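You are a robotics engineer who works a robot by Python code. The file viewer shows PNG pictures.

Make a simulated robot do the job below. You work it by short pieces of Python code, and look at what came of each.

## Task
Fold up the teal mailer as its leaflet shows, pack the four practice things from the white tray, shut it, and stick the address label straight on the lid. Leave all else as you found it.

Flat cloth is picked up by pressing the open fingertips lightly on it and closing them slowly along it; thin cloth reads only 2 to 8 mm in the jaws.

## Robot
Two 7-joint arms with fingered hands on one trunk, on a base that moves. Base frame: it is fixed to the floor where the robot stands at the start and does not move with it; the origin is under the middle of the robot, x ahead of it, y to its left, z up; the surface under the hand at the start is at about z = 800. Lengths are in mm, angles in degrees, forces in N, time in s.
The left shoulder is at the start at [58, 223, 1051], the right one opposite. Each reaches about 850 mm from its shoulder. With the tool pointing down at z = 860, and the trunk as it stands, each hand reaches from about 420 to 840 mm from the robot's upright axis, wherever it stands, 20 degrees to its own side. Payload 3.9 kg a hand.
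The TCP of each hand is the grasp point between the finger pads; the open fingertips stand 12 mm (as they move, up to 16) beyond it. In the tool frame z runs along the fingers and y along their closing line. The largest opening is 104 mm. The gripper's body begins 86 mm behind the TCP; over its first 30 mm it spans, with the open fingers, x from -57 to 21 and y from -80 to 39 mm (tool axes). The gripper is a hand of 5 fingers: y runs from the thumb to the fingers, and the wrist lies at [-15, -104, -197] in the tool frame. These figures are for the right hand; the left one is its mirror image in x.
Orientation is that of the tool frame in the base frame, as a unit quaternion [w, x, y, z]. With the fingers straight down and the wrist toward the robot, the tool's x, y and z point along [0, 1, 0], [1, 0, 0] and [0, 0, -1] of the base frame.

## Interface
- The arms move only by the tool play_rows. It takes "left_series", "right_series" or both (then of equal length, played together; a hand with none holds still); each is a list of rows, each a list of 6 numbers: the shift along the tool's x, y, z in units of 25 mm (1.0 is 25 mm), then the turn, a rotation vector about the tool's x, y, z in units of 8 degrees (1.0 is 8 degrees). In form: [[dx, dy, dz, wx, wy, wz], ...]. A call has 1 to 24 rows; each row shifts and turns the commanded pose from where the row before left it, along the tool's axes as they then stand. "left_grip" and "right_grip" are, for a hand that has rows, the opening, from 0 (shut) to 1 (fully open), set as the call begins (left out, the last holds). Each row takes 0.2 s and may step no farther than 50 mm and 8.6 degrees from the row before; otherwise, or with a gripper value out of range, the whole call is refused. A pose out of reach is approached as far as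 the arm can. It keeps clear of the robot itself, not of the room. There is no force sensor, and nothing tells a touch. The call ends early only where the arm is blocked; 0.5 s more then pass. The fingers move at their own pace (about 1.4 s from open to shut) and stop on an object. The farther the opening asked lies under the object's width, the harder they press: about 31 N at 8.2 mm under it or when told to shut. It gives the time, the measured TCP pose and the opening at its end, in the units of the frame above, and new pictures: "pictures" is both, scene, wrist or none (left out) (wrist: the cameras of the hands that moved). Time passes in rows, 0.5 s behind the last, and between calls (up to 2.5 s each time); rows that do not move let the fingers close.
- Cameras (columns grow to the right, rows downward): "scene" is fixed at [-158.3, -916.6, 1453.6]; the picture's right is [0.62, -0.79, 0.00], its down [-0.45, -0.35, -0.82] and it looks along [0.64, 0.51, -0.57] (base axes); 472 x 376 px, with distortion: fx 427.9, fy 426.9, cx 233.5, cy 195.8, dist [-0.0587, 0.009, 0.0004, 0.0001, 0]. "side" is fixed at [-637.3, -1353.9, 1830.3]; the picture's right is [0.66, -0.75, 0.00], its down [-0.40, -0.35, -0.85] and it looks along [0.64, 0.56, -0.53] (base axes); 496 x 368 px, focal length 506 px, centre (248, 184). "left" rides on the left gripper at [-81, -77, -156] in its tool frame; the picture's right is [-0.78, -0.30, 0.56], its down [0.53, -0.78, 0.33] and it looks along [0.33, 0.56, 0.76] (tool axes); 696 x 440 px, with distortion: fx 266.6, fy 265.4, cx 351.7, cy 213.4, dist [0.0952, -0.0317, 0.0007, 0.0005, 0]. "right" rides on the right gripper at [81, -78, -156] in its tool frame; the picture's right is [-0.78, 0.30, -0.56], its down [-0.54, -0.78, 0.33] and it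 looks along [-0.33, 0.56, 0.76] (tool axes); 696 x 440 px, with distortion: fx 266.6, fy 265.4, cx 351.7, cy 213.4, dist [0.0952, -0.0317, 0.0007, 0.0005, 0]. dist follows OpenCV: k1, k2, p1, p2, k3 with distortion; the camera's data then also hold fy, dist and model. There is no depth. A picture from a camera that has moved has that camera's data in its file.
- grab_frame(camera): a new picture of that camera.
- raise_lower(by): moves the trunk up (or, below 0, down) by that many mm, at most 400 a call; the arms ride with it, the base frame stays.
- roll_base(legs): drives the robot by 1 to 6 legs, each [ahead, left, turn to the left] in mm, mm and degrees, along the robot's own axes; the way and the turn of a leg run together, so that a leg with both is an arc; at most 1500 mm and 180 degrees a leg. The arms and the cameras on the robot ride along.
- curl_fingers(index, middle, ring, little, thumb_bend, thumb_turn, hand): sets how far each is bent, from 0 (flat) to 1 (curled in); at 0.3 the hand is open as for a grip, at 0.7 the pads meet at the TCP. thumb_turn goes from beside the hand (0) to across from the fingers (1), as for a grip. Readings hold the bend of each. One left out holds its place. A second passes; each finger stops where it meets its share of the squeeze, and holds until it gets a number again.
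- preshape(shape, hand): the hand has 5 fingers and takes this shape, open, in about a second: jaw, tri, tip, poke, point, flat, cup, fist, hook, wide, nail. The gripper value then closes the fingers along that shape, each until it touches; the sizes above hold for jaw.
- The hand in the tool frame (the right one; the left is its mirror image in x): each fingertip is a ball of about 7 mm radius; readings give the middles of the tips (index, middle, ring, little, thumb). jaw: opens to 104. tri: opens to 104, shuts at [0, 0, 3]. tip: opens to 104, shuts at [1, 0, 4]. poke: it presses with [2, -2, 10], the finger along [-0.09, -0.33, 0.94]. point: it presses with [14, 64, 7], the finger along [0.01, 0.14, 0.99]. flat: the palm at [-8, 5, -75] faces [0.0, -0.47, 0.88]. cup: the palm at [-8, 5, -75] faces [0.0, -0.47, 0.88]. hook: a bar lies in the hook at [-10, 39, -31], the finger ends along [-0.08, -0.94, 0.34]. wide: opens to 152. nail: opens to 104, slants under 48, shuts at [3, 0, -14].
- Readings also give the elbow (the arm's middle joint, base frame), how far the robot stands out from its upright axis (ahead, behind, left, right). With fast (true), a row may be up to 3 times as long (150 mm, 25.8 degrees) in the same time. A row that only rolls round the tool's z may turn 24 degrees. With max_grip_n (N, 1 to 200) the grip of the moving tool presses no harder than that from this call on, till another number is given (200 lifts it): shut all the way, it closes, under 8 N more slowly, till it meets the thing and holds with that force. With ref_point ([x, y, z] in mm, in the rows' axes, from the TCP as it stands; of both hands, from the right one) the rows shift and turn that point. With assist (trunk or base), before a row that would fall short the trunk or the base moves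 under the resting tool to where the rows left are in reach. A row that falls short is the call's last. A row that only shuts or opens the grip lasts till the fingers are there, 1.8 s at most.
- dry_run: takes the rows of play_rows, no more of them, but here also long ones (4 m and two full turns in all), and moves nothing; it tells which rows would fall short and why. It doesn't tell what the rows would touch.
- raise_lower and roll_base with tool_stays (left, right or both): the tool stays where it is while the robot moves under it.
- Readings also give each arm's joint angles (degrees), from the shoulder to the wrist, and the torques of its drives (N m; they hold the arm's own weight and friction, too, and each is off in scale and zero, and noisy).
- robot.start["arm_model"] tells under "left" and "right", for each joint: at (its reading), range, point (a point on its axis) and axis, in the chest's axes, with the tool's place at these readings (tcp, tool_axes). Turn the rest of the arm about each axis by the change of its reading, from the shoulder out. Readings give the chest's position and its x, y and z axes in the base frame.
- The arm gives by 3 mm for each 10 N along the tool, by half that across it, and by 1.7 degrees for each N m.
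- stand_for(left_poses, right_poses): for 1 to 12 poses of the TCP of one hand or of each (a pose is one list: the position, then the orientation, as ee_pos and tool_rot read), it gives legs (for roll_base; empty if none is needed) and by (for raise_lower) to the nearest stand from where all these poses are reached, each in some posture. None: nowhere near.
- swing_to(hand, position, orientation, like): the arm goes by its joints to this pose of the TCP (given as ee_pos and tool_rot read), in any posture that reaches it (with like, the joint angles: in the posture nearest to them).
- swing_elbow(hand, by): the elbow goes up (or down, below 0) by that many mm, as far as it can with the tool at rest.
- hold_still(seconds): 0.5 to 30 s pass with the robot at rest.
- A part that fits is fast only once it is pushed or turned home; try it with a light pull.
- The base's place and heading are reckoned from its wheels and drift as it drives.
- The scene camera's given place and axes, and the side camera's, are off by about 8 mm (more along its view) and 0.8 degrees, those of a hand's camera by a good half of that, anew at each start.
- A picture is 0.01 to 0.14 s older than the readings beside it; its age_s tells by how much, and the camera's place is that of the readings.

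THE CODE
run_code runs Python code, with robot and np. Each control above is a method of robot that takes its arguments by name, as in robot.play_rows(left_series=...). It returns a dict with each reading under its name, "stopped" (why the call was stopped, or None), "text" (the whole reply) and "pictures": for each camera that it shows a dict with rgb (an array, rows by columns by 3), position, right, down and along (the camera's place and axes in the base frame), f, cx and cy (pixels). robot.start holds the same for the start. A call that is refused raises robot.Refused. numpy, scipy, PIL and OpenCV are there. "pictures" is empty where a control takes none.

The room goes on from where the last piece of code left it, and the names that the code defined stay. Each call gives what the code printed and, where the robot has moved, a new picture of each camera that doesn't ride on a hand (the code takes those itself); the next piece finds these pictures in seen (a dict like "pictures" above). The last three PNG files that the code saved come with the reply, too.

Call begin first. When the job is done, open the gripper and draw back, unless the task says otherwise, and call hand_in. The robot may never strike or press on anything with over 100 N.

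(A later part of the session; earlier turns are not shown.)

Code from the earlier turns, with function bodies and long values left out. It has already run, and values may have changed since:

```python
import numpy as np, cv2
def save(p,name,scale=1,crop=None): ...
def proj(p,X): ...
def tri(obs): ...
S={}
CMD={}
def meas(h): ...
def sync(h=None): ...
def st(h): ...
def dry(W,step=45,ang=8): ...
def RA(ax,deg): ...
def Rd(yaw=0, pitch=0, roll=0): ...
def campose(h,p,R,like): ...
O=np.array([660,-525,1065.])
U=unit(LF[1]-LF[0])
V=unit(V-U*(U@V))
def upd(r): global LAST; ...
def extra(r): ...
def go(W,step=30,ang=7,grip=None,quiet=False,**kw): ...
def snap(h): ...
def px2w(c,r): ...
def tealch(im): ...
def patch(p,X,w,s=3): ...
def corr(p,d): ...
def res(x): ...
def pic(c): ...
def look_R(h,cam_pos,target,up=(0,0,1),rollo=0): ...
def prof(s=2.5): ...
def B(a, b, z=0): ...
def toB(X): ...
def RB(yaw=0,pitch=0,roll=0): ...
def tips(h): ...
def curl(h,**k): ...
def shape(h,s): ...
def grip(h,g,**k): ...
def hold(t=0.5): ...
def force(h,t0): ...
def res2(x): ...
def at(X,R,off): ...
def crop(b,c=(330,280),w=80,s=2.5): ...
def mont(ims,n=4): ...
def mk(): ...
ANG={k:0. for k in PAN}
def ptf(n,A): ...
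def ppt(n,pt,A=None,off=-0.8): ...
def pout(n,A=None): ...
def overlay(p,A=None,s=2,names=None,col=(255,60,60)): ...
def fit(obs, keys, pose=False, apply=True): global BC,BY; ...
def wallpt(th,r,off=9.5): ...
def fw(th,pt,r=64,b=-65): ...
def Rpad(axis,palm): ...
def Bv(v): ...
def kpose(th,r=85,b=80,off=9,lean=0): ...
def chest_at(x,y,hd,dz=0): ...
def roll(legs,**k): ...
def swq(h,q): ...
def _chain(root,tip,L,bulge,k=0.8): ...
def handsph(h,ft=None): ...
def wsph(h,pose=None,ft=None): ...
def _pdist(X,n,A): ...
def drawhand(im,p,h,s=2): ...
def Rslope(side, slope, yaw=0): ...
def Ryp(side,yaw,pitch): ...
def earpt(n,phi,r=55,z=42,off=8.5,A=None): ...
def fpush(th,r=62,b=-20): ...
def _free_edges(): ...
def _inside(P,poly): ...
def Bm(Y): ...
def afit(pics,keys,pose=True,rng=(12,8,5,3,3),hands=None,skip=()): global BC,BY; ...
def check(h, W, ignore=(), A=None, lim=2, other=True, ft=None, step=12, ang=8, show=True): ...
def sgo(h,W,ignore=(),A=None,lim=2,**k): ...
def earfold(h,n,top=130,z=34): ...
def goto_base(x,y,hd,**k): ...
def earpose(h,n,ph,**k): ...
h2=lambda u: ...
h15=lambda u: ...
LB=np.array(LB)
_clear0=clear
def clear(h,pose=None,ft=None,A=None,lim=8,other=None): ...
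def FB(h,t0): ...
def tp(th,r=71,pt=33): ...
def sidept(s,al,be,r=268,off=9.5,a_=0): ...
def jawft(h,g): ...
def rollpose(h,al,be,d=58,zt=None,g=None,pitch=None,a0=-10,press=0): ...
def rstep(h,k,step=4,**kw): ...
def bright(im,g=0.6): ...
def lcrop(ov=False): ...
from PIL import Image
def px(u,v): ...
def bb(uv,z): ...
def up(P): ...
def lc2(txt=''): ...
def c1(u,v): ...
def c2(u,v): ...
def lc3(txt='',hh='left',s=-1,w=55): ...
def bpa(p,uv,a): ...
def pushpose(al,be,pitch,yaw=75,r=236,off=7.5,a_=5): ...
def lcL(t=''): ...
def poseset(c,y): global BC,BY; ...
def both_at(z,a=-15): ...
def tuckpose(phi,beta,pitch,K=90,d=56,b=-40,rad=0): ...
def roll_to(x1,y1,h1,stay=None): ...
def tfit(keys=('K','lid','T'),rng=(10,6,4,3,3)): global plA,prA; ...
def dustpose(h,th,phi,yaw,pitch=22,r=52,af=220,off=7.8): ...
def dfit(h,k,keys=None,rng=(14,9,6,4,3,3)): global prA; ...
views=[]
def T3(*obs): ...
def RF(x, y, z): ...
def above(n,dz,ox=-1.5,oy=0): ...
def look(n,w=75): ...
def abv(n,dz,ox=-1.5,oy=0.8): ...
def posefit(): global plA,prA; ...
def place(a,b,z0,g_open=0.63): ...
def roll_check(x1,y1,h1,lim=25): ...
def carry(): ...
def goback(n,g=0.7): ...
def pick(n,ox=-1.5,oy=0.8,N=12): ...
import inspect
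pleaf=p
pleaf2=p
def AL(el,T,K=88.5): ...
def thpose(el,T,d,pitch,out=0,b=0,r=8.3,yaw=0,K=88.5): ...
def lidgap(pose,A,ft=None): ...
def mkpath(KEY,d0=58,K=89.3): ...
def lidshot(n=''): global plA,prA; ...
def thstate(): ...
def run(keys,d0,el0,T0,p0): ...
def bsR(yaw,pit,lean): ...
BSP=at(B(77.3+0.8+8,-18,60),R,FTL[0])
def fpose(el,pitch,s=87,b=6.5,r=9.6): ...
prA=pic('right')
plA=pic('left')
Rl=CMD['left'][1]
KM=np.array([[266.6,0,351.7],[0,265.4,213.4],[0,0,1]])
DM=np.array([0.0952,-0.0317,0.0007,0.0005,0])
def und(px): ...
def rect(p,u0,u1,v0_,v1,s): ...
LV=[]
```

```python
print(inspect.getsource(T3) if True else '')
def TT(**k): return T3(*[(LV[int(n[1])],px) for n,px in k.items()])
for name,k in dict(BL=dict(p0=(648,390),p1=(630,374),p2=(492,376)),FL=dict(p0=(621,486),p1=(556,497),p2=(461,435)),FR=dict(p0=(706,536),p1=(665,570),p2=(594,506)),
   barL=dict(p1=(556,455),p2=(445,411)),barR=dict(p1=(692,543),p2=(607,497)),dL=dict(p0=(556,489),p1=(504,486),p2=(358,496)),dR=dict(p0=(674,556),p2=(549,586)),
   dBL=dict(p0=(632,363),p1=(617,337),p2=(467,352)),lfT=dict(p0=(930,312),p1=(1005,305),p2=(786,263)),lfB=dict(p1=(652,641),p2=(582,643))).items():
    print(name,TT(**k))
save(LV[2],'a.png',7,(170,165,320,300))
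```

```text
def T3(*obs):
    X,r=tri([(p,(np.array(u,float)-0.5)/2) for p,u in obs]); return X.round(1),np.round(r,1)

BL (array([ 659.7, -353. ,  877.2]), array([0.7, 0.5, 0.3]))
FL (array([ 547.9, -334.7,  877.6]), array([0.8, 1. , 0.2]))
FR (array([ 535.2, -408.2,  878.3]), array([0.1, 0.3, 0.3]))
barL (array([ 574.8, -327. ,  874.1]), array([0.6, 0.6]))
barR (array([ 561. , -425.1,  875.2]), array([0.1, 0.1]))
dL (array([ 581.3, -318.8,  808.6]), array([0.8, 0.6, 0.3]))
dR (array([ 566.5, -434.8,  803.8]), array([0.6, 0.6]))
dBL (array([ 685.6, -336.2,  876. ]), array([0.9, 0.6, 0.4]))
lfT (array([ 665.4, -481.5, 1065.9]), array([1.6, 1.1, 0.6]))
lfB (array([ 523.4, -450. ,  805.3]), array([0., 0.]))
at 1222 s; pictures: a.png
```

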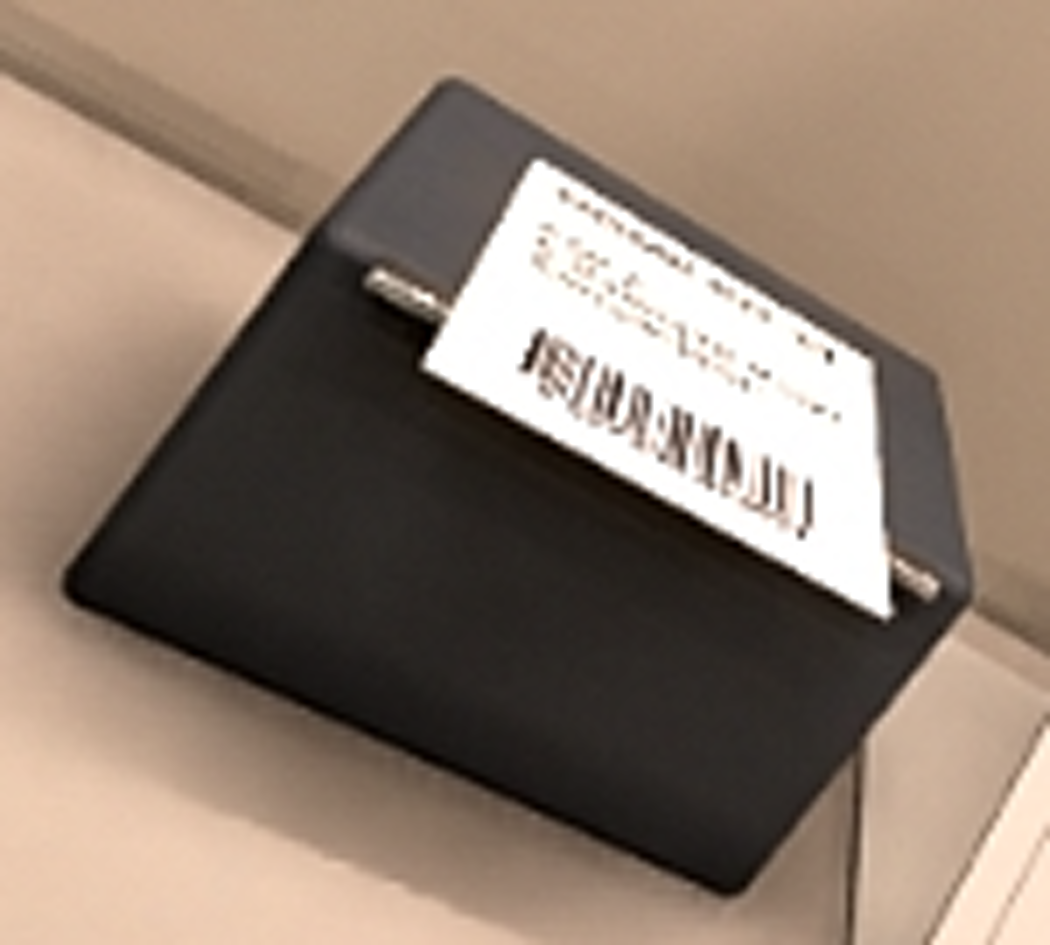

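```python
print(LB)
Lold=np.array([548.3,-365.2,0]); Lnew=np.array([547.9,-334.0,0]); Rdr=RA([0,0,1],2.7)
O_old,U_old,V_old,LB_old=O.copy(),U.copy(),V.copy(),LB.copy()
O=Rdr@(O_old-Lold)+Lnew; U=Rdr@U_old; V=Rdr@V_old; LB=(LB_old-Lold)@Rdr.T+Lnew
print(O,O+V*300,LB)
LYAW=-9.5; LF=np.array([541.5,-371.5,877.8]); RL=RA([0,0,1],LYAW)
def Lp(u,v,z): return LF+RL@np.array([u,v,z],float)
def toL(X): return RL.T@(np.array(X)-LF)
for n,X in dict(barL=(574.8,-327,874.1),barR=(561,-425.1,875.2),dL=(581.3,-318.8,808.6),dR=(566.5,-434.8,803.8),dBL=(685.6,-336.2,876),BL=(659.7,-353,877.2)).items(): print(n,toL(X).round(1))
def clear(h,pose=None,ft=None,A=None,lim=8,other=None):
    s=_clear0(h,pose,ft,A,lim,other); o,lab=wsph(h,pose,ft)
    Y=(o[:,:3]-LF)@RL; d=np.linalg.norm(np.maximum(abs(Y-[83,0,-40])-[56,60,39],0),axis=1)-o[:,3]
    if d.min()<min(15,lim+4): s+=f' dispenser:{lab[d.argmin()]}:{d.min():.0f}'
    n=np.cross(U,V); Y=(o[:,:3]-O)@np.array([U,V,n]).T; d=np.linalg.norm(np.maximum(abs(Y-[205,150,0])-[215,155,3],0),axis=1)-o[:,3]
    if d.min()<15: s+=f' leaflet:{lab[d.argmin()]}:{d.min():.0f}'
    return s
PP=(np.array([470,-290,960.]),Rd(-5,55))
print(dry({'right':[PP]})[:150]); sgo('right',[PP],step=20)
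OB2=(np.array([500,-110,960.]),Rd(-85,35)); print(dry({'left':[OB2]})[:150]); print(clear('left',OB2,lim=30,other=wsph('right')))
```

```text
[[ 657.7 -389.7  879.6]
 [ 641.6 -463.4  882.9]
 [ 532.4 -440.4  878.9]
 [ 548.3 -365.2  877.7]]
[ 667.  -488.4 1065. ] [ 522.5 -457.2  804. ] [[ 658.3 -353.4  879.6]
 [ 645.8 -427.7  882.9]
 [ 535.6 -409.8  878.9]
 [ 547.9 -334.   877.7]]
barL [25.5 49.4 -3.7]
barR [ 28.1 -49.6  -2.6]
dL [ 30.6  58.5 -69.2]
dR [ 35.1 -58.3 -74. ]
dBL [136.3  58.6  -1.8]
BL [113.5  37.8  -0.6]
every row is in reach
right fingertips at the last pose, as now bent (base frame): [[486.0, -286.0, 977.0], [485.0, -303.0, 978.0], [482.0, -318.0, 97
right: p=[ 469.4 -289.1  961.5] err=[-0.6  0.9  1.5] rot_err=[ 0.1  0.4 -0. ] gap=31.6 q=[97, 48, -100, 131, -12, -83, 98] elb=[163, -577, 1036]
every row is in reach
left fingertips at the last pose, as now bent (base frame): [[496.0, -142.0, 978.0], [513.0, -140.0, 978.0], [529.0, -138.0, 981
at 1224 s; pictures: scene, side
```

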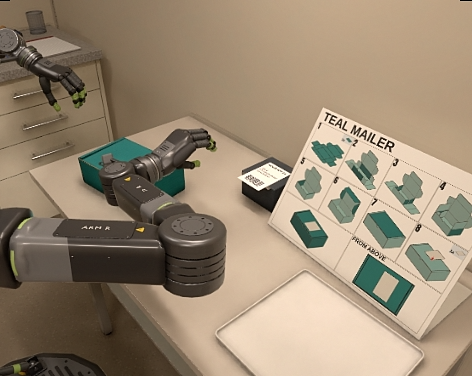

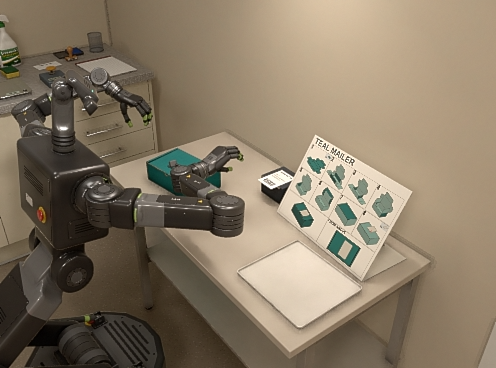

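```python
OB2=(np.array([550,-175,975.]),Rd(-88,40)); print(dry({'left':[OB2]})[:100]); print(clear('left',OB2,lim=40,other=wsph('right')))
sgo('left',[(np.array([480,40,1000.]),Rd(-75,25)),OB2],step=25)
def sideview(p,X,R,w=60,s=4,u0=-80,u1=30):
    # resample on the vertical plane through X, along the hand's forward direction
    fw=R@np.array([0,0,1.]); fw[2]=0; fw/=np.linalg.norm(fw)
    uu,vv=np.meshgrid(np.arange(u0,u1,1/s),np.arange(w,-w,-1/s)); P=X+uu[...,None]*fw+vv[...,None]*np.array([0,0,1.])
    px=proj(p,P.reshape(-1,3)).reshape(*uu.shape,2).astype('f4'); im=cv2.remap(p['rgb'],px[...,0],px[...,1],cv2.INTER_CUBIC)
    im=(255*(im/255.)**0.7).astype('u1'); cv2.drawMarker(im,(int(-u0*s),int(w*s)),(255,0,0),0,10); return im
ims=[]
for sh in ('tri','tip','jaw'):
    shape('right',sh); grip('right',0,max_grip_n=8); hold(0.6)
    print(sh,S['right_bend'],np.array(S['right_fingertips']).round(1).tolist(),S['right_finger_gap'])
    p,Rr=meas('right'); ims.append(sideview(pic('left'),p,Rr))
Image.fromarray(np.hstack(ims)).save('a.png'); save(pic('left'),'b.png',2)
```

```text
every row is in reach
left fingertips at the last pose, as now bent (base frame): [[544.0, -206.0, 9

left: p=[ 548.6 -177.2  976.4] err=[-1.4 -2.2  1.4] rot_err=[0.2 0.  0.1] gap=55.8 q=[81, 18, -47, 61, 116, -62, -57] elb=[312, 182, 963]
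tri [0.7, 0.71, 1.0, 1.0, 0.7, 1.0] [[9.2, 1.8, 4.5], [-10.0, 1.7, 4.2], [-25.0, -5.1, -65.4], [-37.3, -6.0, -70.1], [-0.7, -4.8, 2.3]] 0.0
tip [0.7, 0.96, 0.98, 0.99, 0.7, 1.0] [[2.1, 2.7, 3.7], [-8.6, -3.8, -51.3], [-24.4, -7.3, -59.2], [-35.4, -7.5, -65.2], [-0.8, -7.3, 2.7]] 0.1
jaw [0.57, 0.71, 0.71, 0.71, 0.7, 1.0] [[6.8, 23.8, 4.3], [-10.9, 4.4, 3.5], [-27.9, 3.1, 0.6], [-43.1, 6.0, -13.3], [1.1, -4.0, 2.6]] 3.2
at 1247 s; pictures: scene, side, a.png, b.png
```

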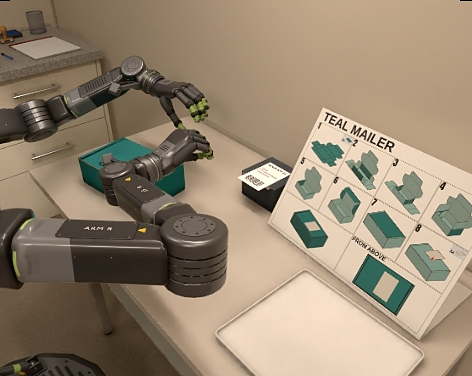

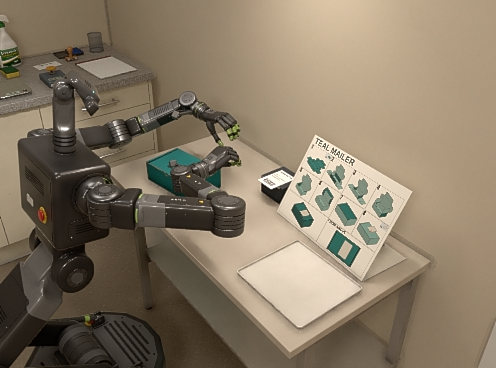

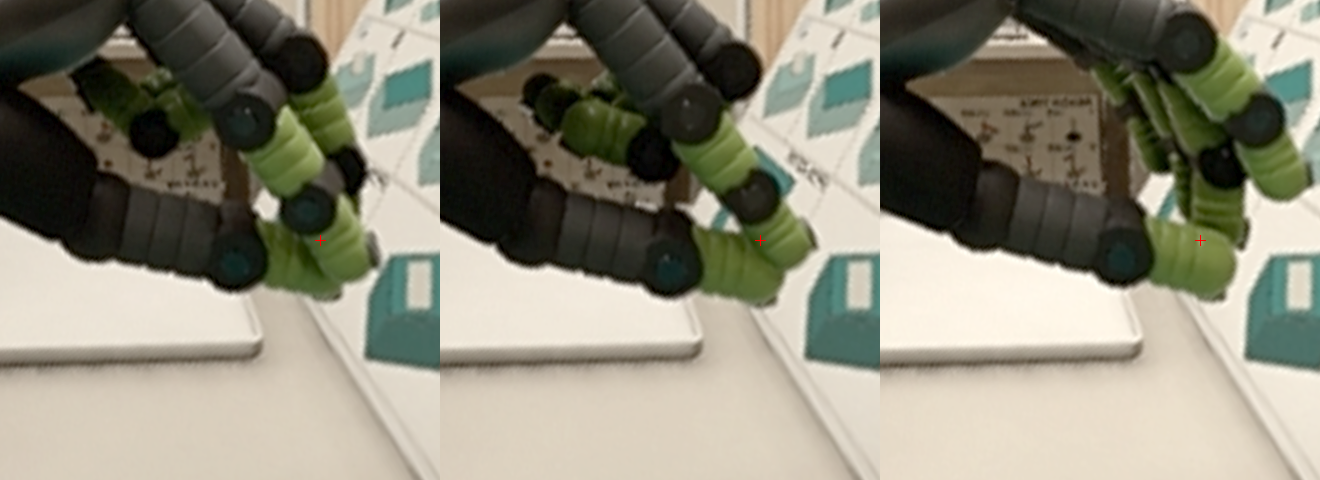

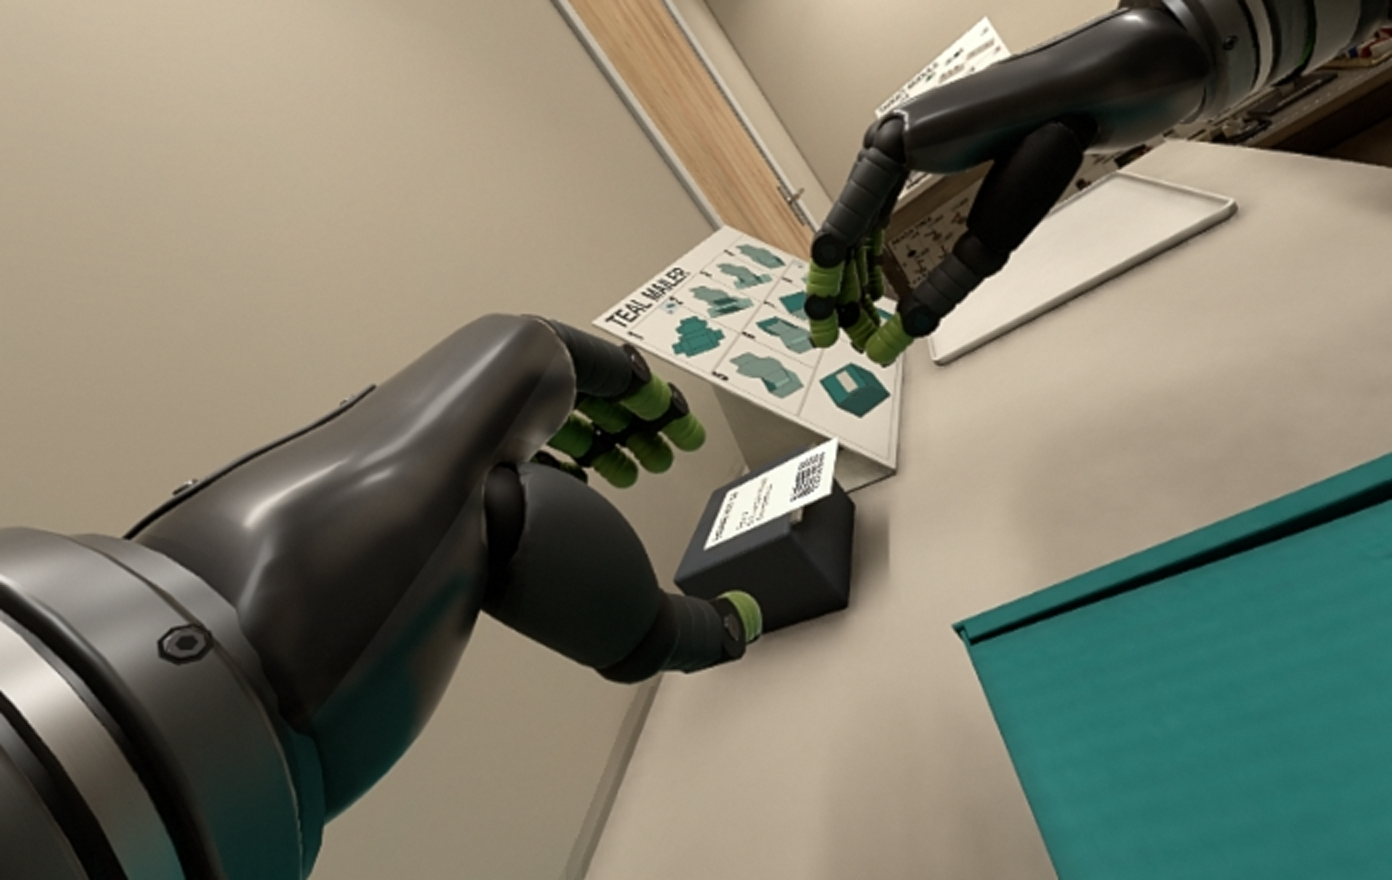

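```python
shape('right','tri'); grip('right',0.5,max_grip_n=12); hold(0.5)
curl('right',thumb_bend=0.3)
def vf(t,pitch=65):
    c,s=np.cos(np.radians(pitch)),np.sin(np.radians(pitch)); t=np.array(t); return np.c_[t[:,0],t[:,1]*c+t[:,2]*s,t[:,1]*s-t[:,2]*c].round(1)
for b in (0.6,0.66,0.7,0.73,0.76,0.8,0.84):
    curl('right',index=b,middle=b); print('f',b,S['right_bend'][:2],vf(S['right_fingertips'])[:2].tolist())
curl('right',index=0.45,middle=0.45)
for b in (0.4,0.5,0.55,0.6,0.65,0.7,0.75):
    curl('right',thumb_bend=b); print('t',b,S['right_bend'][4:],vf(S['right_fingertips'])[4].tolist())
```

```text
f 0.6 [0.6, 0.6] [[5.4, 12.1, 16.2], [-12.0, 11.8, 16.2]]
f 0.66 [0.65, 0.66] [[6.4, 9.4, 10.2], [-10.8, 9.1, 10.3]]
f 0.7 [0.69, 0.7] [[6.3, 6.8, 4.4], [-10.2, 6.8, 5.3]]
f 0.73 [0.72, 0.73] [[4.9, 1.5, 2.0], [-10.3, -0.0, 1.6]]
f 0.76 [0.75, 0.76] [[5.0, -6.2, -2.9], [-9.4, -7.3, -0.3]]
f 0.8 [0.79, 0.8] [[5.5, -16.7, -4.3], [-9.4, -18.6, -2.1]]
f 0.84 [0.83, 0.84] [[4.5, -26.0, -4.8], [-9.4, -28.2, -1.2]]
t 0.4 [0.41, 1.0] [-1.9, -16.6, -42.9]
t 0.5 [0.49, 1.0] [-0.7, -11.2, -31.4]
t 0.55 [0.52, 1.0] [1.0, -9.4, -26.4]
t 0.6 [0.52, 1.0] [1.9, -6.2, -20.2]
t 0.65 [0.65, 1.0] [1.7, -3.8, -15.1]
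t 0.7 [0.69, 1.0] [2.7, -1.4, -6.2]
t 0.75 [0.75, 1.0] [4.0, -0.9, 1.0]
at 1267 s; pictures: scene, side
```

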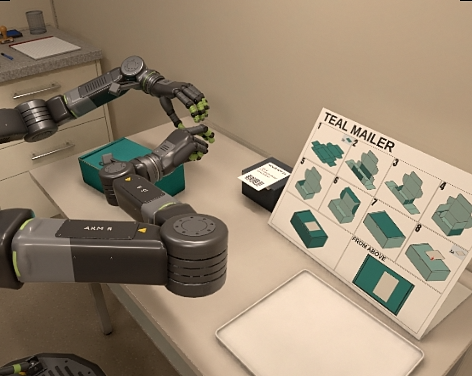

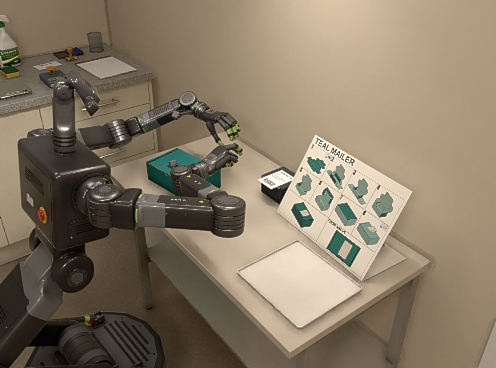

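```python
curl('right',thumb_bend=0.45); curl('right',index=0.755,middle=0.765)
print(S['right_bend'],vf(S['right_fingertips']).tolist())
sgo('left',[(np.array([500,-60,1010.]),Rd(-75,25))],step=25)
sgo('right',[(np.array([490,-320,975.]),Rd(-8,58))],step=25)
rc=roll_check(-150,-115,-3); print(rc)
if not rc:
    roll_to(-150,-115,-3); st('right'); st('left')
    FTP=np.array(S['right_fingertips']); RP=Rd(LYAW,65)
    FM=FTP[:2].mean(0)
    GP=at(Lp(10,0,9.5),RP,FM); print(GP[0],clear('right',GP,FTP,lim=25))
    print(dry({'right':[(GP[0]+RL@[-60,0,30],RP),GP]})[:200])
    PLc=at(B(-47,-20,105),RB(0,55),FM); print(dry({'right':[PLc]})[:200], clear('right',PLc,FTP,lim=15))
```

```text
[0.63, 0.64, 0.95, 0.96, 0.48, 1.0] [[6.4, 9.2, 15.2], [-10.6, 7.6, 16.5], [-25.7, -53.4, 17.0], [-35.6, -58.3, 18.7], [-1.9, -15.1, -38.4]]
left: p=[ 499.2  -61.5 1010.8] err=[-0.8 -1.5  0.8] rot_err=[ 0.1 -0.1 -0. ] gap=55.8 q=[86, 41, -52, 89, 105, -62, -27] elb=[271, 299, 1004]
right: p=[ 488.5 -320.5  976.3] err=[-1.5 -0.5  1.3] rot_err=[0.  0.1 0.1] gap=22.4 q=[98, 50, -100, 127, -14, -80, 100] elb=[153, -582, 1041]
[]
roll None {} [-145.1, -116.8, -2.9]
right: p=[ 437.3 -310.1  975.7] err=[0. 0. 0.] rot_err=[0. 0. 0.] gap=22.4 q=[98, 50, -100, 127, -14, -81, 100] elb=[115, -590, 1045]
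left: p=[ 433.6  -50.8 1011.3] err=[0. 0. 0.] rot_err=[0. 0. 0.] gap=55.8 q=[87, 41, -52, 89, 106, -63, -27] elb=[190, 300, 1004]
[ 558.6 -372.1  889.1] table:wrist:23 dispenser:index3:10
every row is in reach
right fingertips at the last pose, as now bent (base frame): [[553.0, -367.0, 888.0], [548.0, -381.0, 888.0], [501.0, -389.0, 906.0], [494.0, -398.0, 908.0], [543.0, -372.0, 851.
every row is in reach
right fingertips at the last pose, as now bent (base frame): [[377.0, -80.0, 906.0], [374.0, -95.0, 907.0], [334.0, -110.0, 932.0], [329.0, -121.0, 935.0], [362.0, -86.0, 871.0]] F:thumb2:-6 F:thumb3:-5 lid:thumb3:-7 lid:thumb2:-1 T:thumb3:-9 T:thumb2:-1
at 1274 s; pictures: scene, side
```

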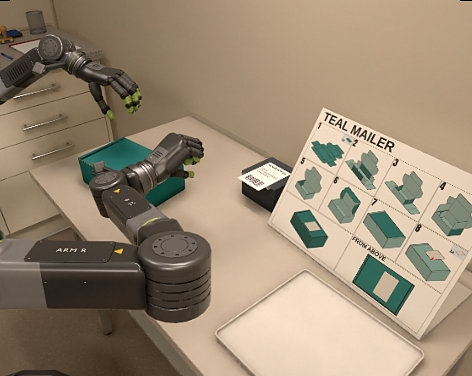

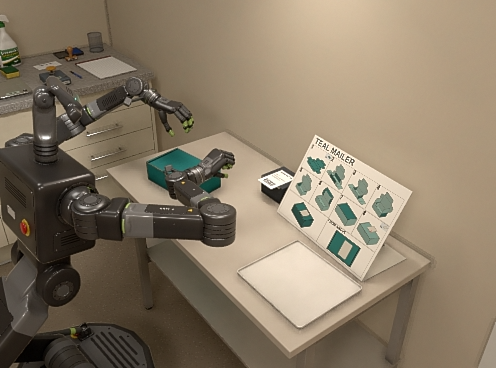

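```python
hold(1.0); print(S['right_bend'],vf(S['right_fingertips']).tolist())
LV=[]
for P,Rr in [(Lp(-40,-15,120),Rd(LYAW,20)),(Lp(-50,-25,50),Rd(LYAW,50))]:
    sgo('right',[(P,Rr)],step=25); hold(0.5); LV.append(pic('right'))
OB3=(np.array([530,-185,985.]),Rd(-75,30)); print(dry({'left':[OB3]})[:100],clear('left',OB3,lim=40,other=wsph('right')))
sgo('left',[OB3],step=25); hold(0.5); LV.append(pic('left'))
LC=np.array([Lp(0,38,0),Lp(0,-38,0),Lp(114,-38,0),Lp(114,38,0)])
def zoomon(p,X,half=70,s=6,pts=None):
    c=proj(p,np.array([X]))[0]; x0=int(np.clip(c[0]-half,0,696-2*half)); y0=int(np.clip(c[1]-half,0,440-2*half))
    im=cv2.resize(p['rgb'][y0:y0+2*half,x0:x0+2*half],None,fx=s,fy=s,interpolation=cv2.INTER_CUBIC)
    if pts is not None:
        for q in proj(p,np.array(pts)): cv2.drawMarker(im,(int((q[0]-x0+0.5)*s),int((q[1]-y0+0.5)*s)),(255,0,0),0,9)
    return im,(x0,y0)
Z=[zoomon(p,Lp(45,0,0),55,6,LC) for p in LV]; print([z[1] for z in Z]); Image.fromarray(np.hstack([z[0] for z in Z])).save('a.png')
```

```text
[0.75, 0.76, 0.95, 0.96, 0.55, 1.0] [[5.2, -4.9, -2.5], [-9.6, -9.0, -1.2], [-25.7, -53.4, 17.0], [-35.6, -58.3, 18.7], [-1.9, -15.1, -38.4]]
right: p=[ 498.8 -379.3  998.5] err=[-0.8  0.4  0.7] rot_err=[-0.1 -0.1 -0.1] gap=22.4 q=[114, 48, -93, 99, 51, -68, 66] elb=[118, -579, 1112]
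right: p=[ 487.6 -388.4  928.1] err=[-0.5 -0.5  0.3] rot_err=[-0.3 -0.1 -0.4] gap=22.4 q=[96, 55, -100, 115, -8, -68, 100] elb=[94, -606, 1035]
every row is in reach
left fingertips at the last pose, as now bent (base frame): [[532.0, -218.0, 1 
left: p=[ 529.8 -185.5  984.1] err=[-0.2 -0.5 -0.9] rot_err=[ 0.1 -0.3 -0.1] gap=55.8 q=[89, 13, -52, 54, 103, -59, -45] elb=[246, 148, 1006]
[(229, 197), (227, 196), (340, 160)]
at 1282 s; pictures: scene, side, a.png
```

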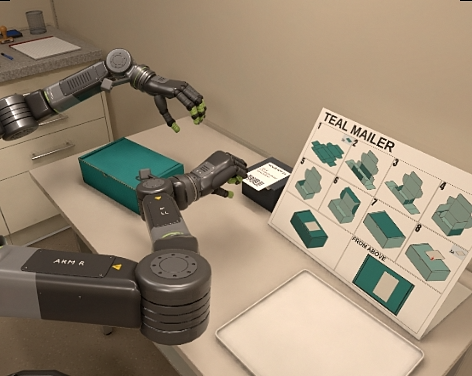

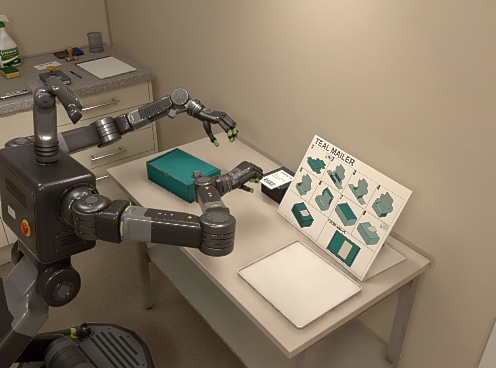

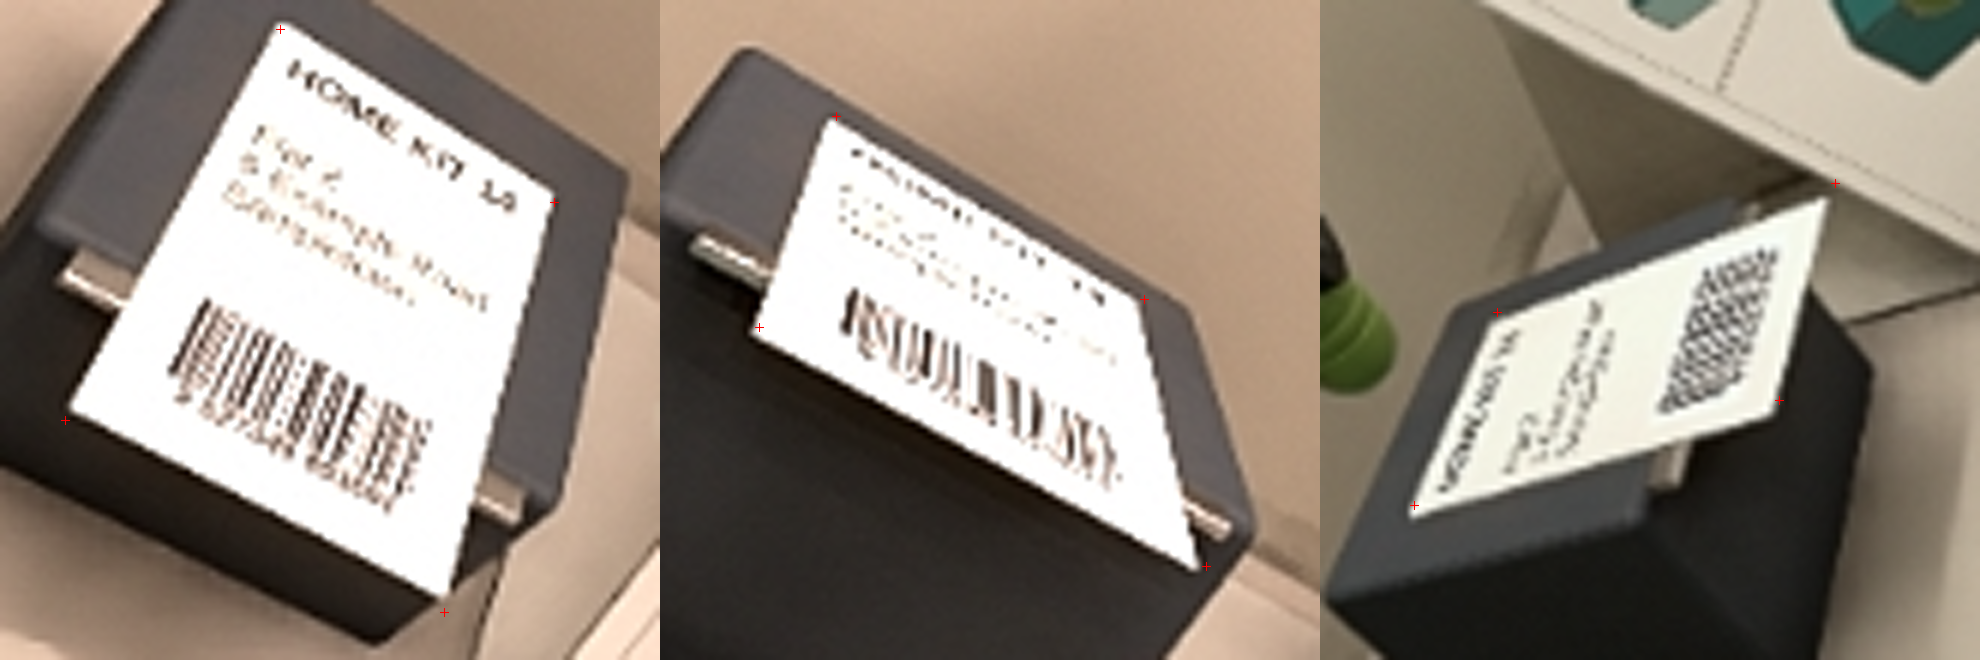

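```python
offs=[z[1] for z in Z]
cs=[[(69,408),(447,599),(555,196),(278,21)],[(91,335),(539,571),(479,297),(169,116)],[(456,413),(509,197),(172,321),(88,518)]]
Q=[];Qr=[]
for k in range(4):
    ob=[(LV[i],np.array(cs[i][k])/6-0.5+offs[i]) for i in range(3)]
    X,r=tri(ob); X2,r2=tri(ob[:2]); Q.append(X); Qr.append(X2); print(toL(X).round(1),np.round(r,1),'right only',toL(X2).round(1))
Q=np.array(Q); ax=(Q[2]+Q[3]-Q[0]-Q[1])/2; print(ax,np.degrees(np.arctan2(ax[1],ax[0])),np.linalg.norm(Q[0]-Q[1]),np.linalg.norm(Q[2]-Q[3]))
```

```text
[ 3.7 38.  -3. ] [0.8 0.1 0.7] right only [ 5.1 37.9 -3.6]
[  4.7 -39.3  -3.4] [0.4 0.3 0.6] right only [  5.2 -39.5  -3.3]
[117.8 -37.9  -1.4] [0.3 0.3 0.4] right only [117.2 -37.8  -0.9]
[118.5  39.   -2.2] [0.1 0.4 0.4] right only [118.   39.   -1.7]
[112.6 -17.6   1.4] -8.885944148037394 77.29613995011323 76.97571898003685
at 1282 s; pictures: none, as the robot has not moved
```

```python
LF=Lp(4.6,-0.6,-3.2); LYAW=-8.9; RL=RA([0,0,1],LYAW); LC=np.array([Lp(0,38,0),Lp(0,-38,0),Lp(114,-38,1),Lp(114,38,1)])
curl('right',middle=0.68); hold(0.5); curl('right',middle=0.752); hold(1.0)
FTP=np.array(S['right_fingertips']); print(vf(FTP).tolist())
RP=Rd(LYAW,65)
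def gp(u,z,v=4): return at(Lp(u,v,z),RP,FTP[0])
Wg=[gp(-50,30),gp(-22,18)]
for w in Wg+[gp(10,18),gp(10,9)]: print(clear('right',w,FTP,lim=20,other=wsph('left')))
sgo('right',Wg,step=15,lim=6); hold(0.5); st('right')
OB3=(np.array([560,-235,945.]),Rd(-85,35)); print(dry({'left':[OB3]})[:100],clear('left',OB3,lim=40,other=wsph('right',gp(10,9),FTP)))
sgo('left',[OB3],step=15); hold(0.5)
def shots(X,half=60,s=7,pts=None):
    global plA,prA
    plA=pic('left'); prA=pic('right')
    Z=[zoomon(p,X,half,s,pts) for p in (plA,prA)]; Image.fromarray(np.hstack([z[0] for z in Z])).save('a.png'); return [z[1] for z in Z]
print(shots(Lp(10,0,0),pts=LC),[toL(t).round(1).tolist() for t in tips('right')[[0,1,4]]])
```

```text
[[5.2, -4.9, -2.5], [-9.9, -6.1, -1.0], [-25.7, -53.4, 17.0], [-35.6, -58.3, 18.7], [-1.9, -15.1, -38.4]]



 dispenser:index3:12
right: p=[ 527.  -371.8  895.5] err=[-1.9 -0.4  0.4] rot_err=[-0.1  0.1 -0.3] gap=22.5 q=[85, 46, -101, 101, -35, -70, 115] elb=[121, -572, 987]
right: p=[ 527.9 -371.9  894.9] err=[-1.  -0.5 -0.2] rot_err=[-0.1  0.2 -0.4] gap=22.5 q=[85, 46, -101, 100, -35, -70, 115] elb=[123, -574, 987]
left hand would fall short: row 2 (row 2: the arm is stretched; short by 16.0 mm and 3.0 degrees; th 
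EXTRA {'left hand out of reach, approached as far as the arm can': 'row 5 (row 5: the arm is stretched; short by 14.0 mm and 2.0 degrees)'}
STOPPED None
left: p=[ 553.2 -225.2  953.1] err=[-6.8  9.8  8.1] rot_err=[1.  0.2 2.3] gap=55.8 q=[97, -6, -44, 9, 112, -70, -78] elb=[243, 43, 1056]
Traceback (most recent call last):
  File "code196", line 10, in <module>
    sgo('left',[OB3],step=15); hold(0.5)
    ~~~^^^^^^^^^^^^^^^^^^^^^^
RuntimeError: stopped
at 1290 s; pictures: scene, side
```

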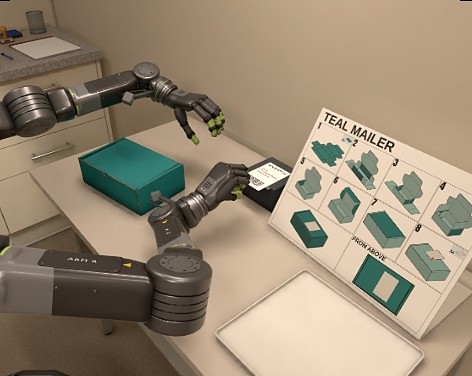

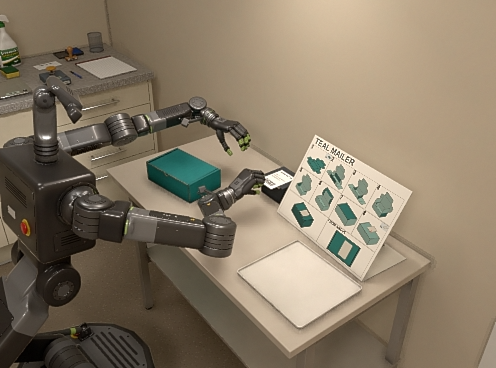

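```python
sync()
OB3=(np.array([535,-215,958.]),Rd(-80,33)); print(dry({'left':[OB3]})[:60]); sgo('left',[OB3],step=15); hold(0.5)
def shots(X,half=60,s=7,pts=None):
    global plA,prA
    plA=pic('left'); prA=pic('right')
    Z=[zoomon(p,X,half,s,pts) for p in (plA,prA)]; Image.fromarray(np.hstack([z[0] for z in Z])).save('a.png'); return [z[1] for z in Z]
print(shots(Lp(10,0,0),pts=LC),[toL(t).round(1).tolist() for t in tips('right')[[0,1,4]]])
```

```text
every row is in reach
left fingertips at the last pose, as n
left: p=[ 532.9 -215.1  957.7] err=[-2.1 -0.1 -0.3] rot_err=[ 0.4 -0.  -0.2] gap=56.0 q=[88, 6, -49, 42, 107, -62, -58] elb=[245, 111, 1000]
[(338, 160), (264, 217)] [[-23.2, 2.9, 17.4], [-24.4, -12.2, 18.9], [-33.5, -4.3, -18.5]]
at 1291 s; pictures: scene, side, a.png
```

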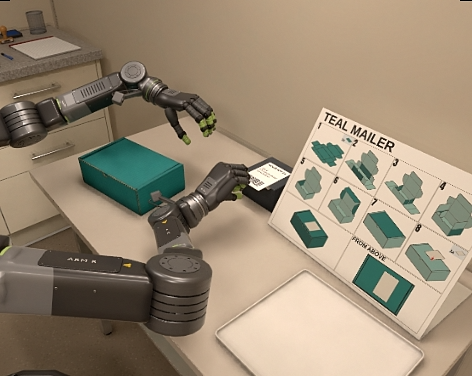

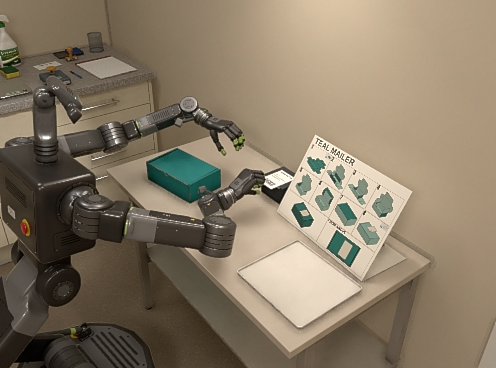

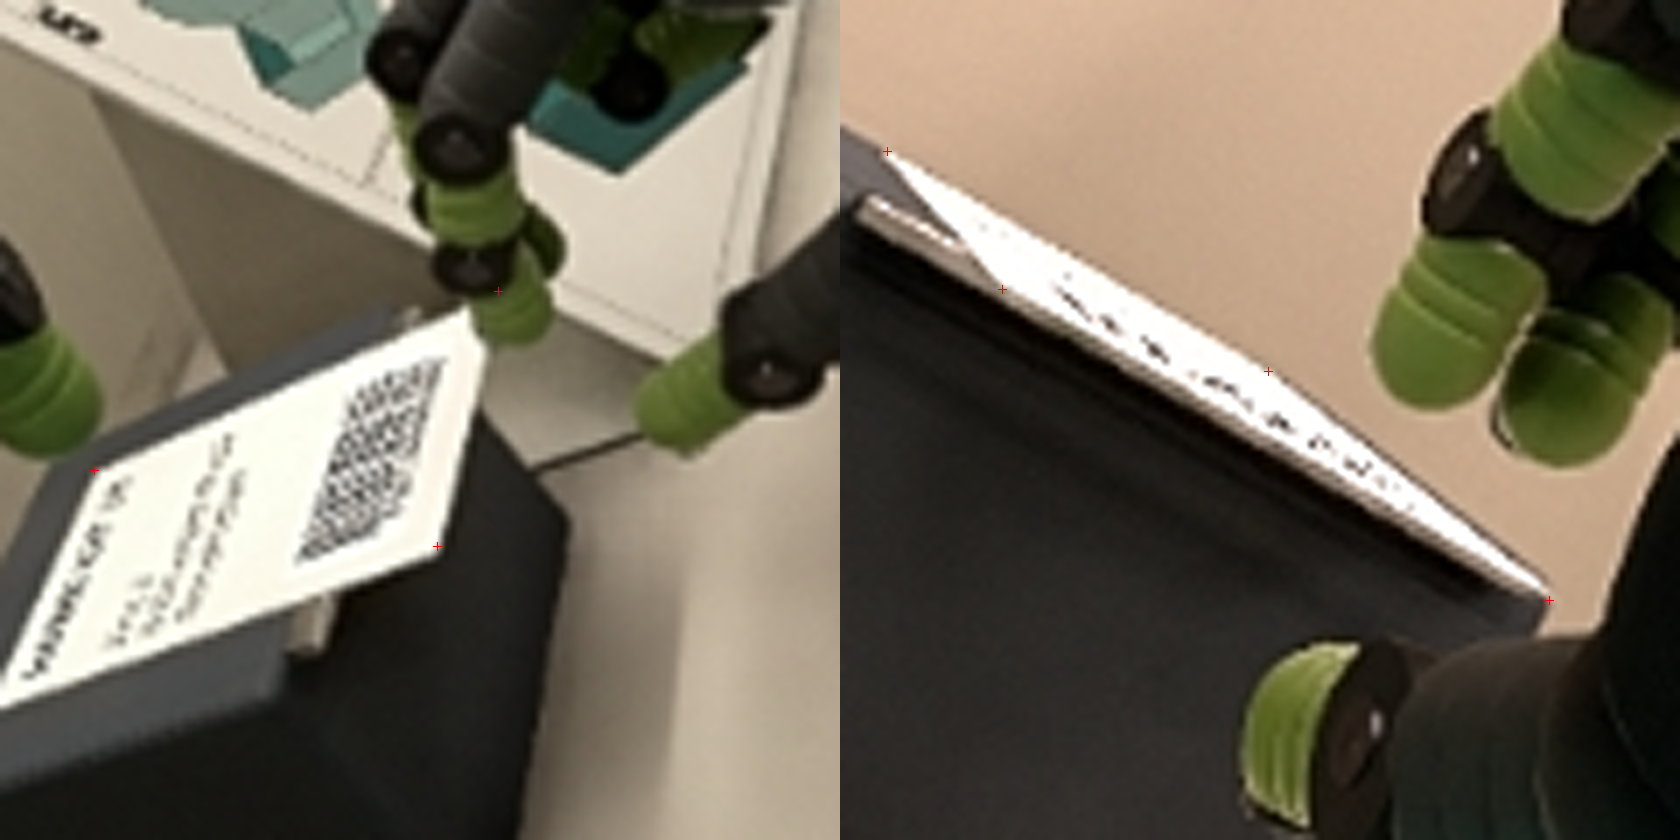

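```python
assert go({'right':[gp(11.5,17,5)]},step=6,quiet=True); hold(0.5)
assert go({'right':[gp(11.5,8.7,5)]},step=3,quiet=True); hold(0.5)
curl('right',thumb_bend=0.58); hold(1.0)
print(shots(Lp(10,0,0),pts=LC),[toL(t).round(1).tolist() for t in tips('right')[[0,1,4]]])
```

```text
[(338, 160), (288, 219)] [[10.9, 5.4, 9.1], [9.7, -9.7, 10.4], [7.9, 2.1, -12.6]]
at 1297 s; pictures: scene, side, a.png
```

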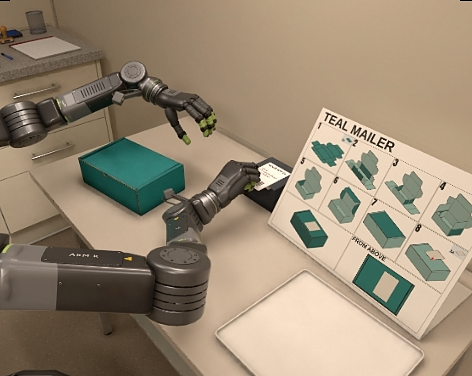

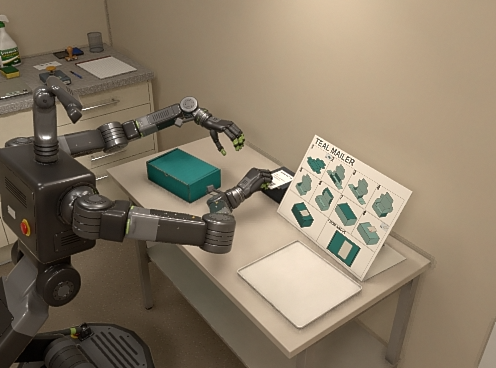

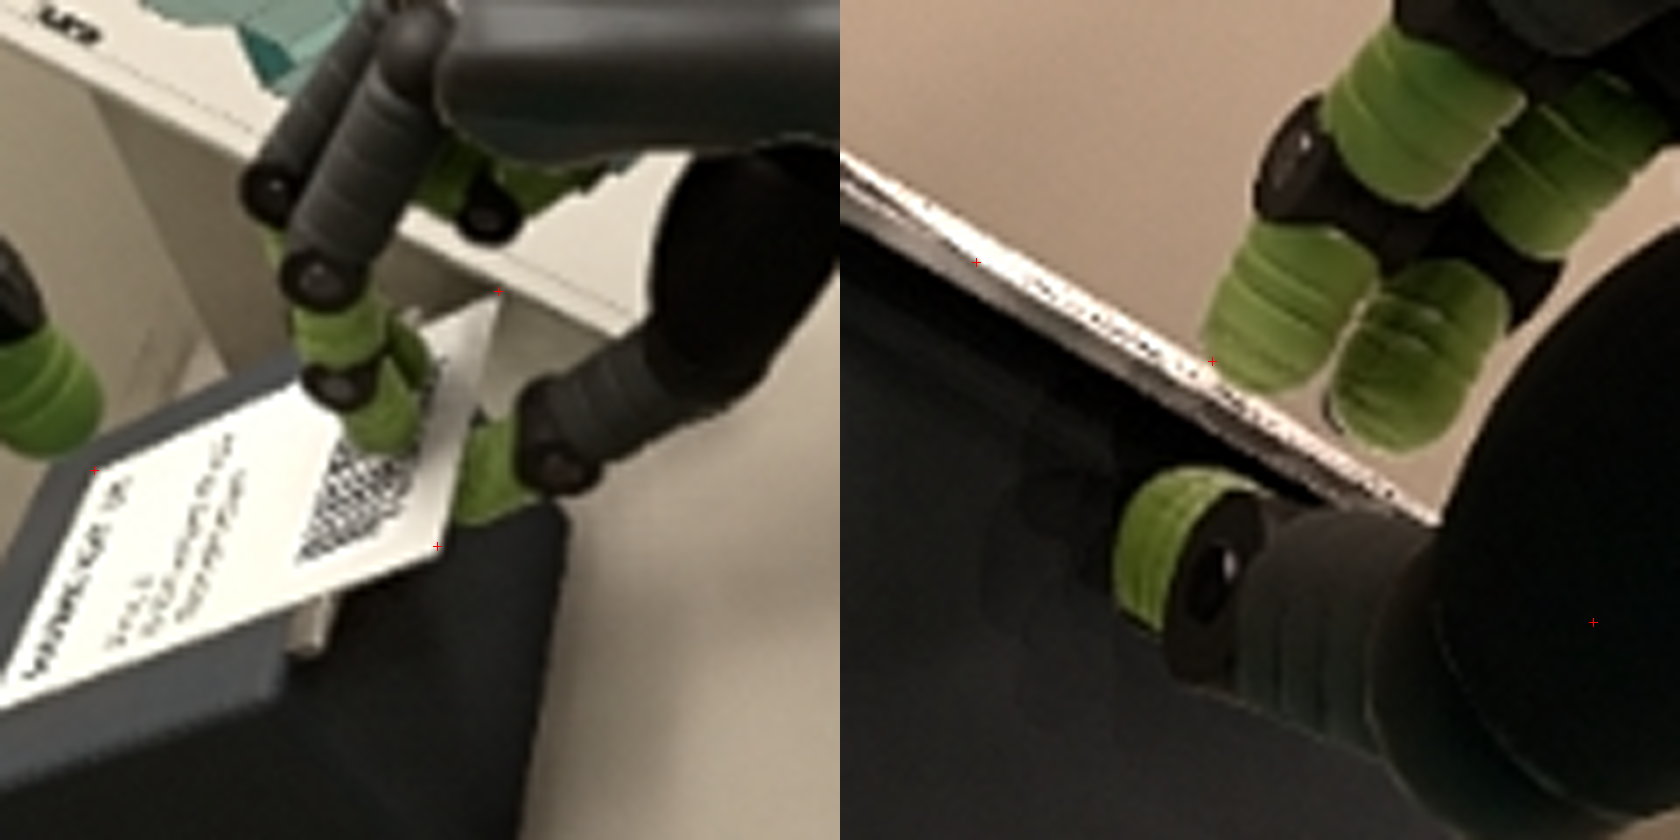

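```python
assert go({'right':[gp(12.0,8.0,5)]},step=3,quiet=True)
for b in (0.63,0.68):
    curl('right',thumb_bend=b); hold(1.0); print(b,[toL(t).round(1).tolist() for t in tips('right')[[0,1,4]]],S['right_finger_gap'],S['right_bend'])
print(shots(Lp(30,0,0),pts=LC))
```

```text
0.63 [[11.3, 5.4, 8.5], [10.2, -9.7, 9.8], [11.1, 1.5, -7.5]] 0.7 [0.75, 0.75, 0.95, 0.96, 0.62, 1.0]
0.68 [[11.2, 3.9, 9.1], [11.7, -8.8, 11.6], [14.0, 0.3, -2.4]] 0.3 [0.75, 0.74, 0.95, 0.96, 0.67, 1.0]
[(326, 165), (277, 213)]
at 1302 s; pictures: scene, side, a.png
```

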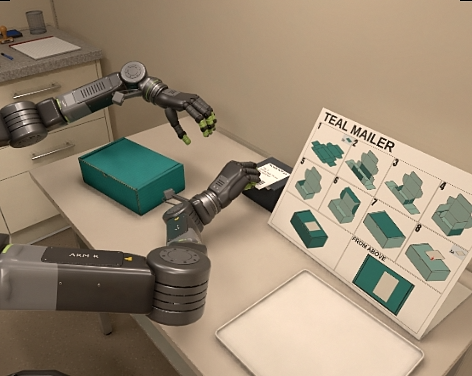

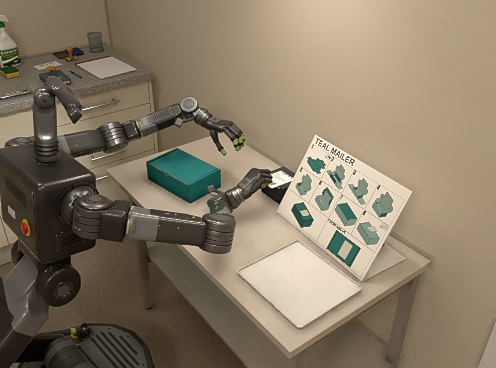

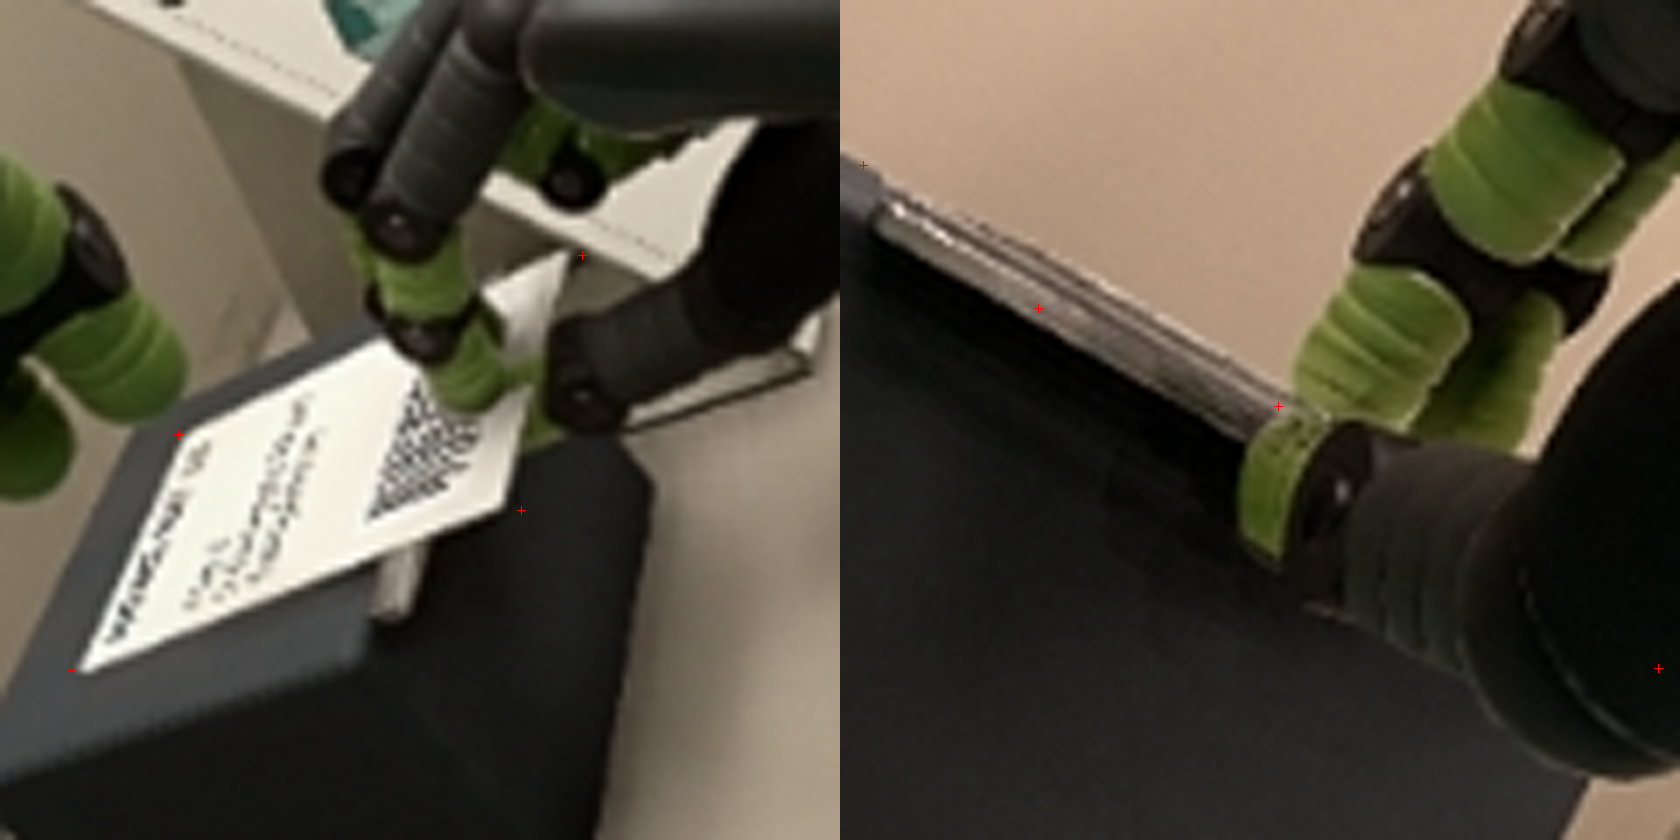

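```python
hold(0.5); tq=np.array(S['right_joint torques']); plA0=plA
for u,z in [(10,10),(7,12),(3,14)]:
    assert go({'right':[gp(u,z,5)]},step=2,quiet=True)
    print(u,z,force('right',tq).round(1),[toL(t).round(1).tolist() for t in tips('right')[[0,1,4]]],S['right_finger_gap'])
print(shots(Lp(30,0,0),pts=LC))
```

```text
10 10 [ 1.2  0.2 -0.2] [[9.2, 3.4, 10.3], [9.7, -9.4, 12.8], [13.4, -0.8, -0.6]] 0.3
7 12 [-0.3 -0.2 -0.3] [[6.4, 3.3, 13.4], [6.9, -9.4, 15.9], [10.7, -0.8, 2.5]] 0.3
3 14 [ 0.4 -0.2 -0.5] [[2.5, 3.3, 14.5], [3.0, -9.4, 17.0], [6.7, -0.8, 3.6]] 0.3
[(326, 165), (269, 218)]
at 1305 s; pictures: scene, side, a.png
```

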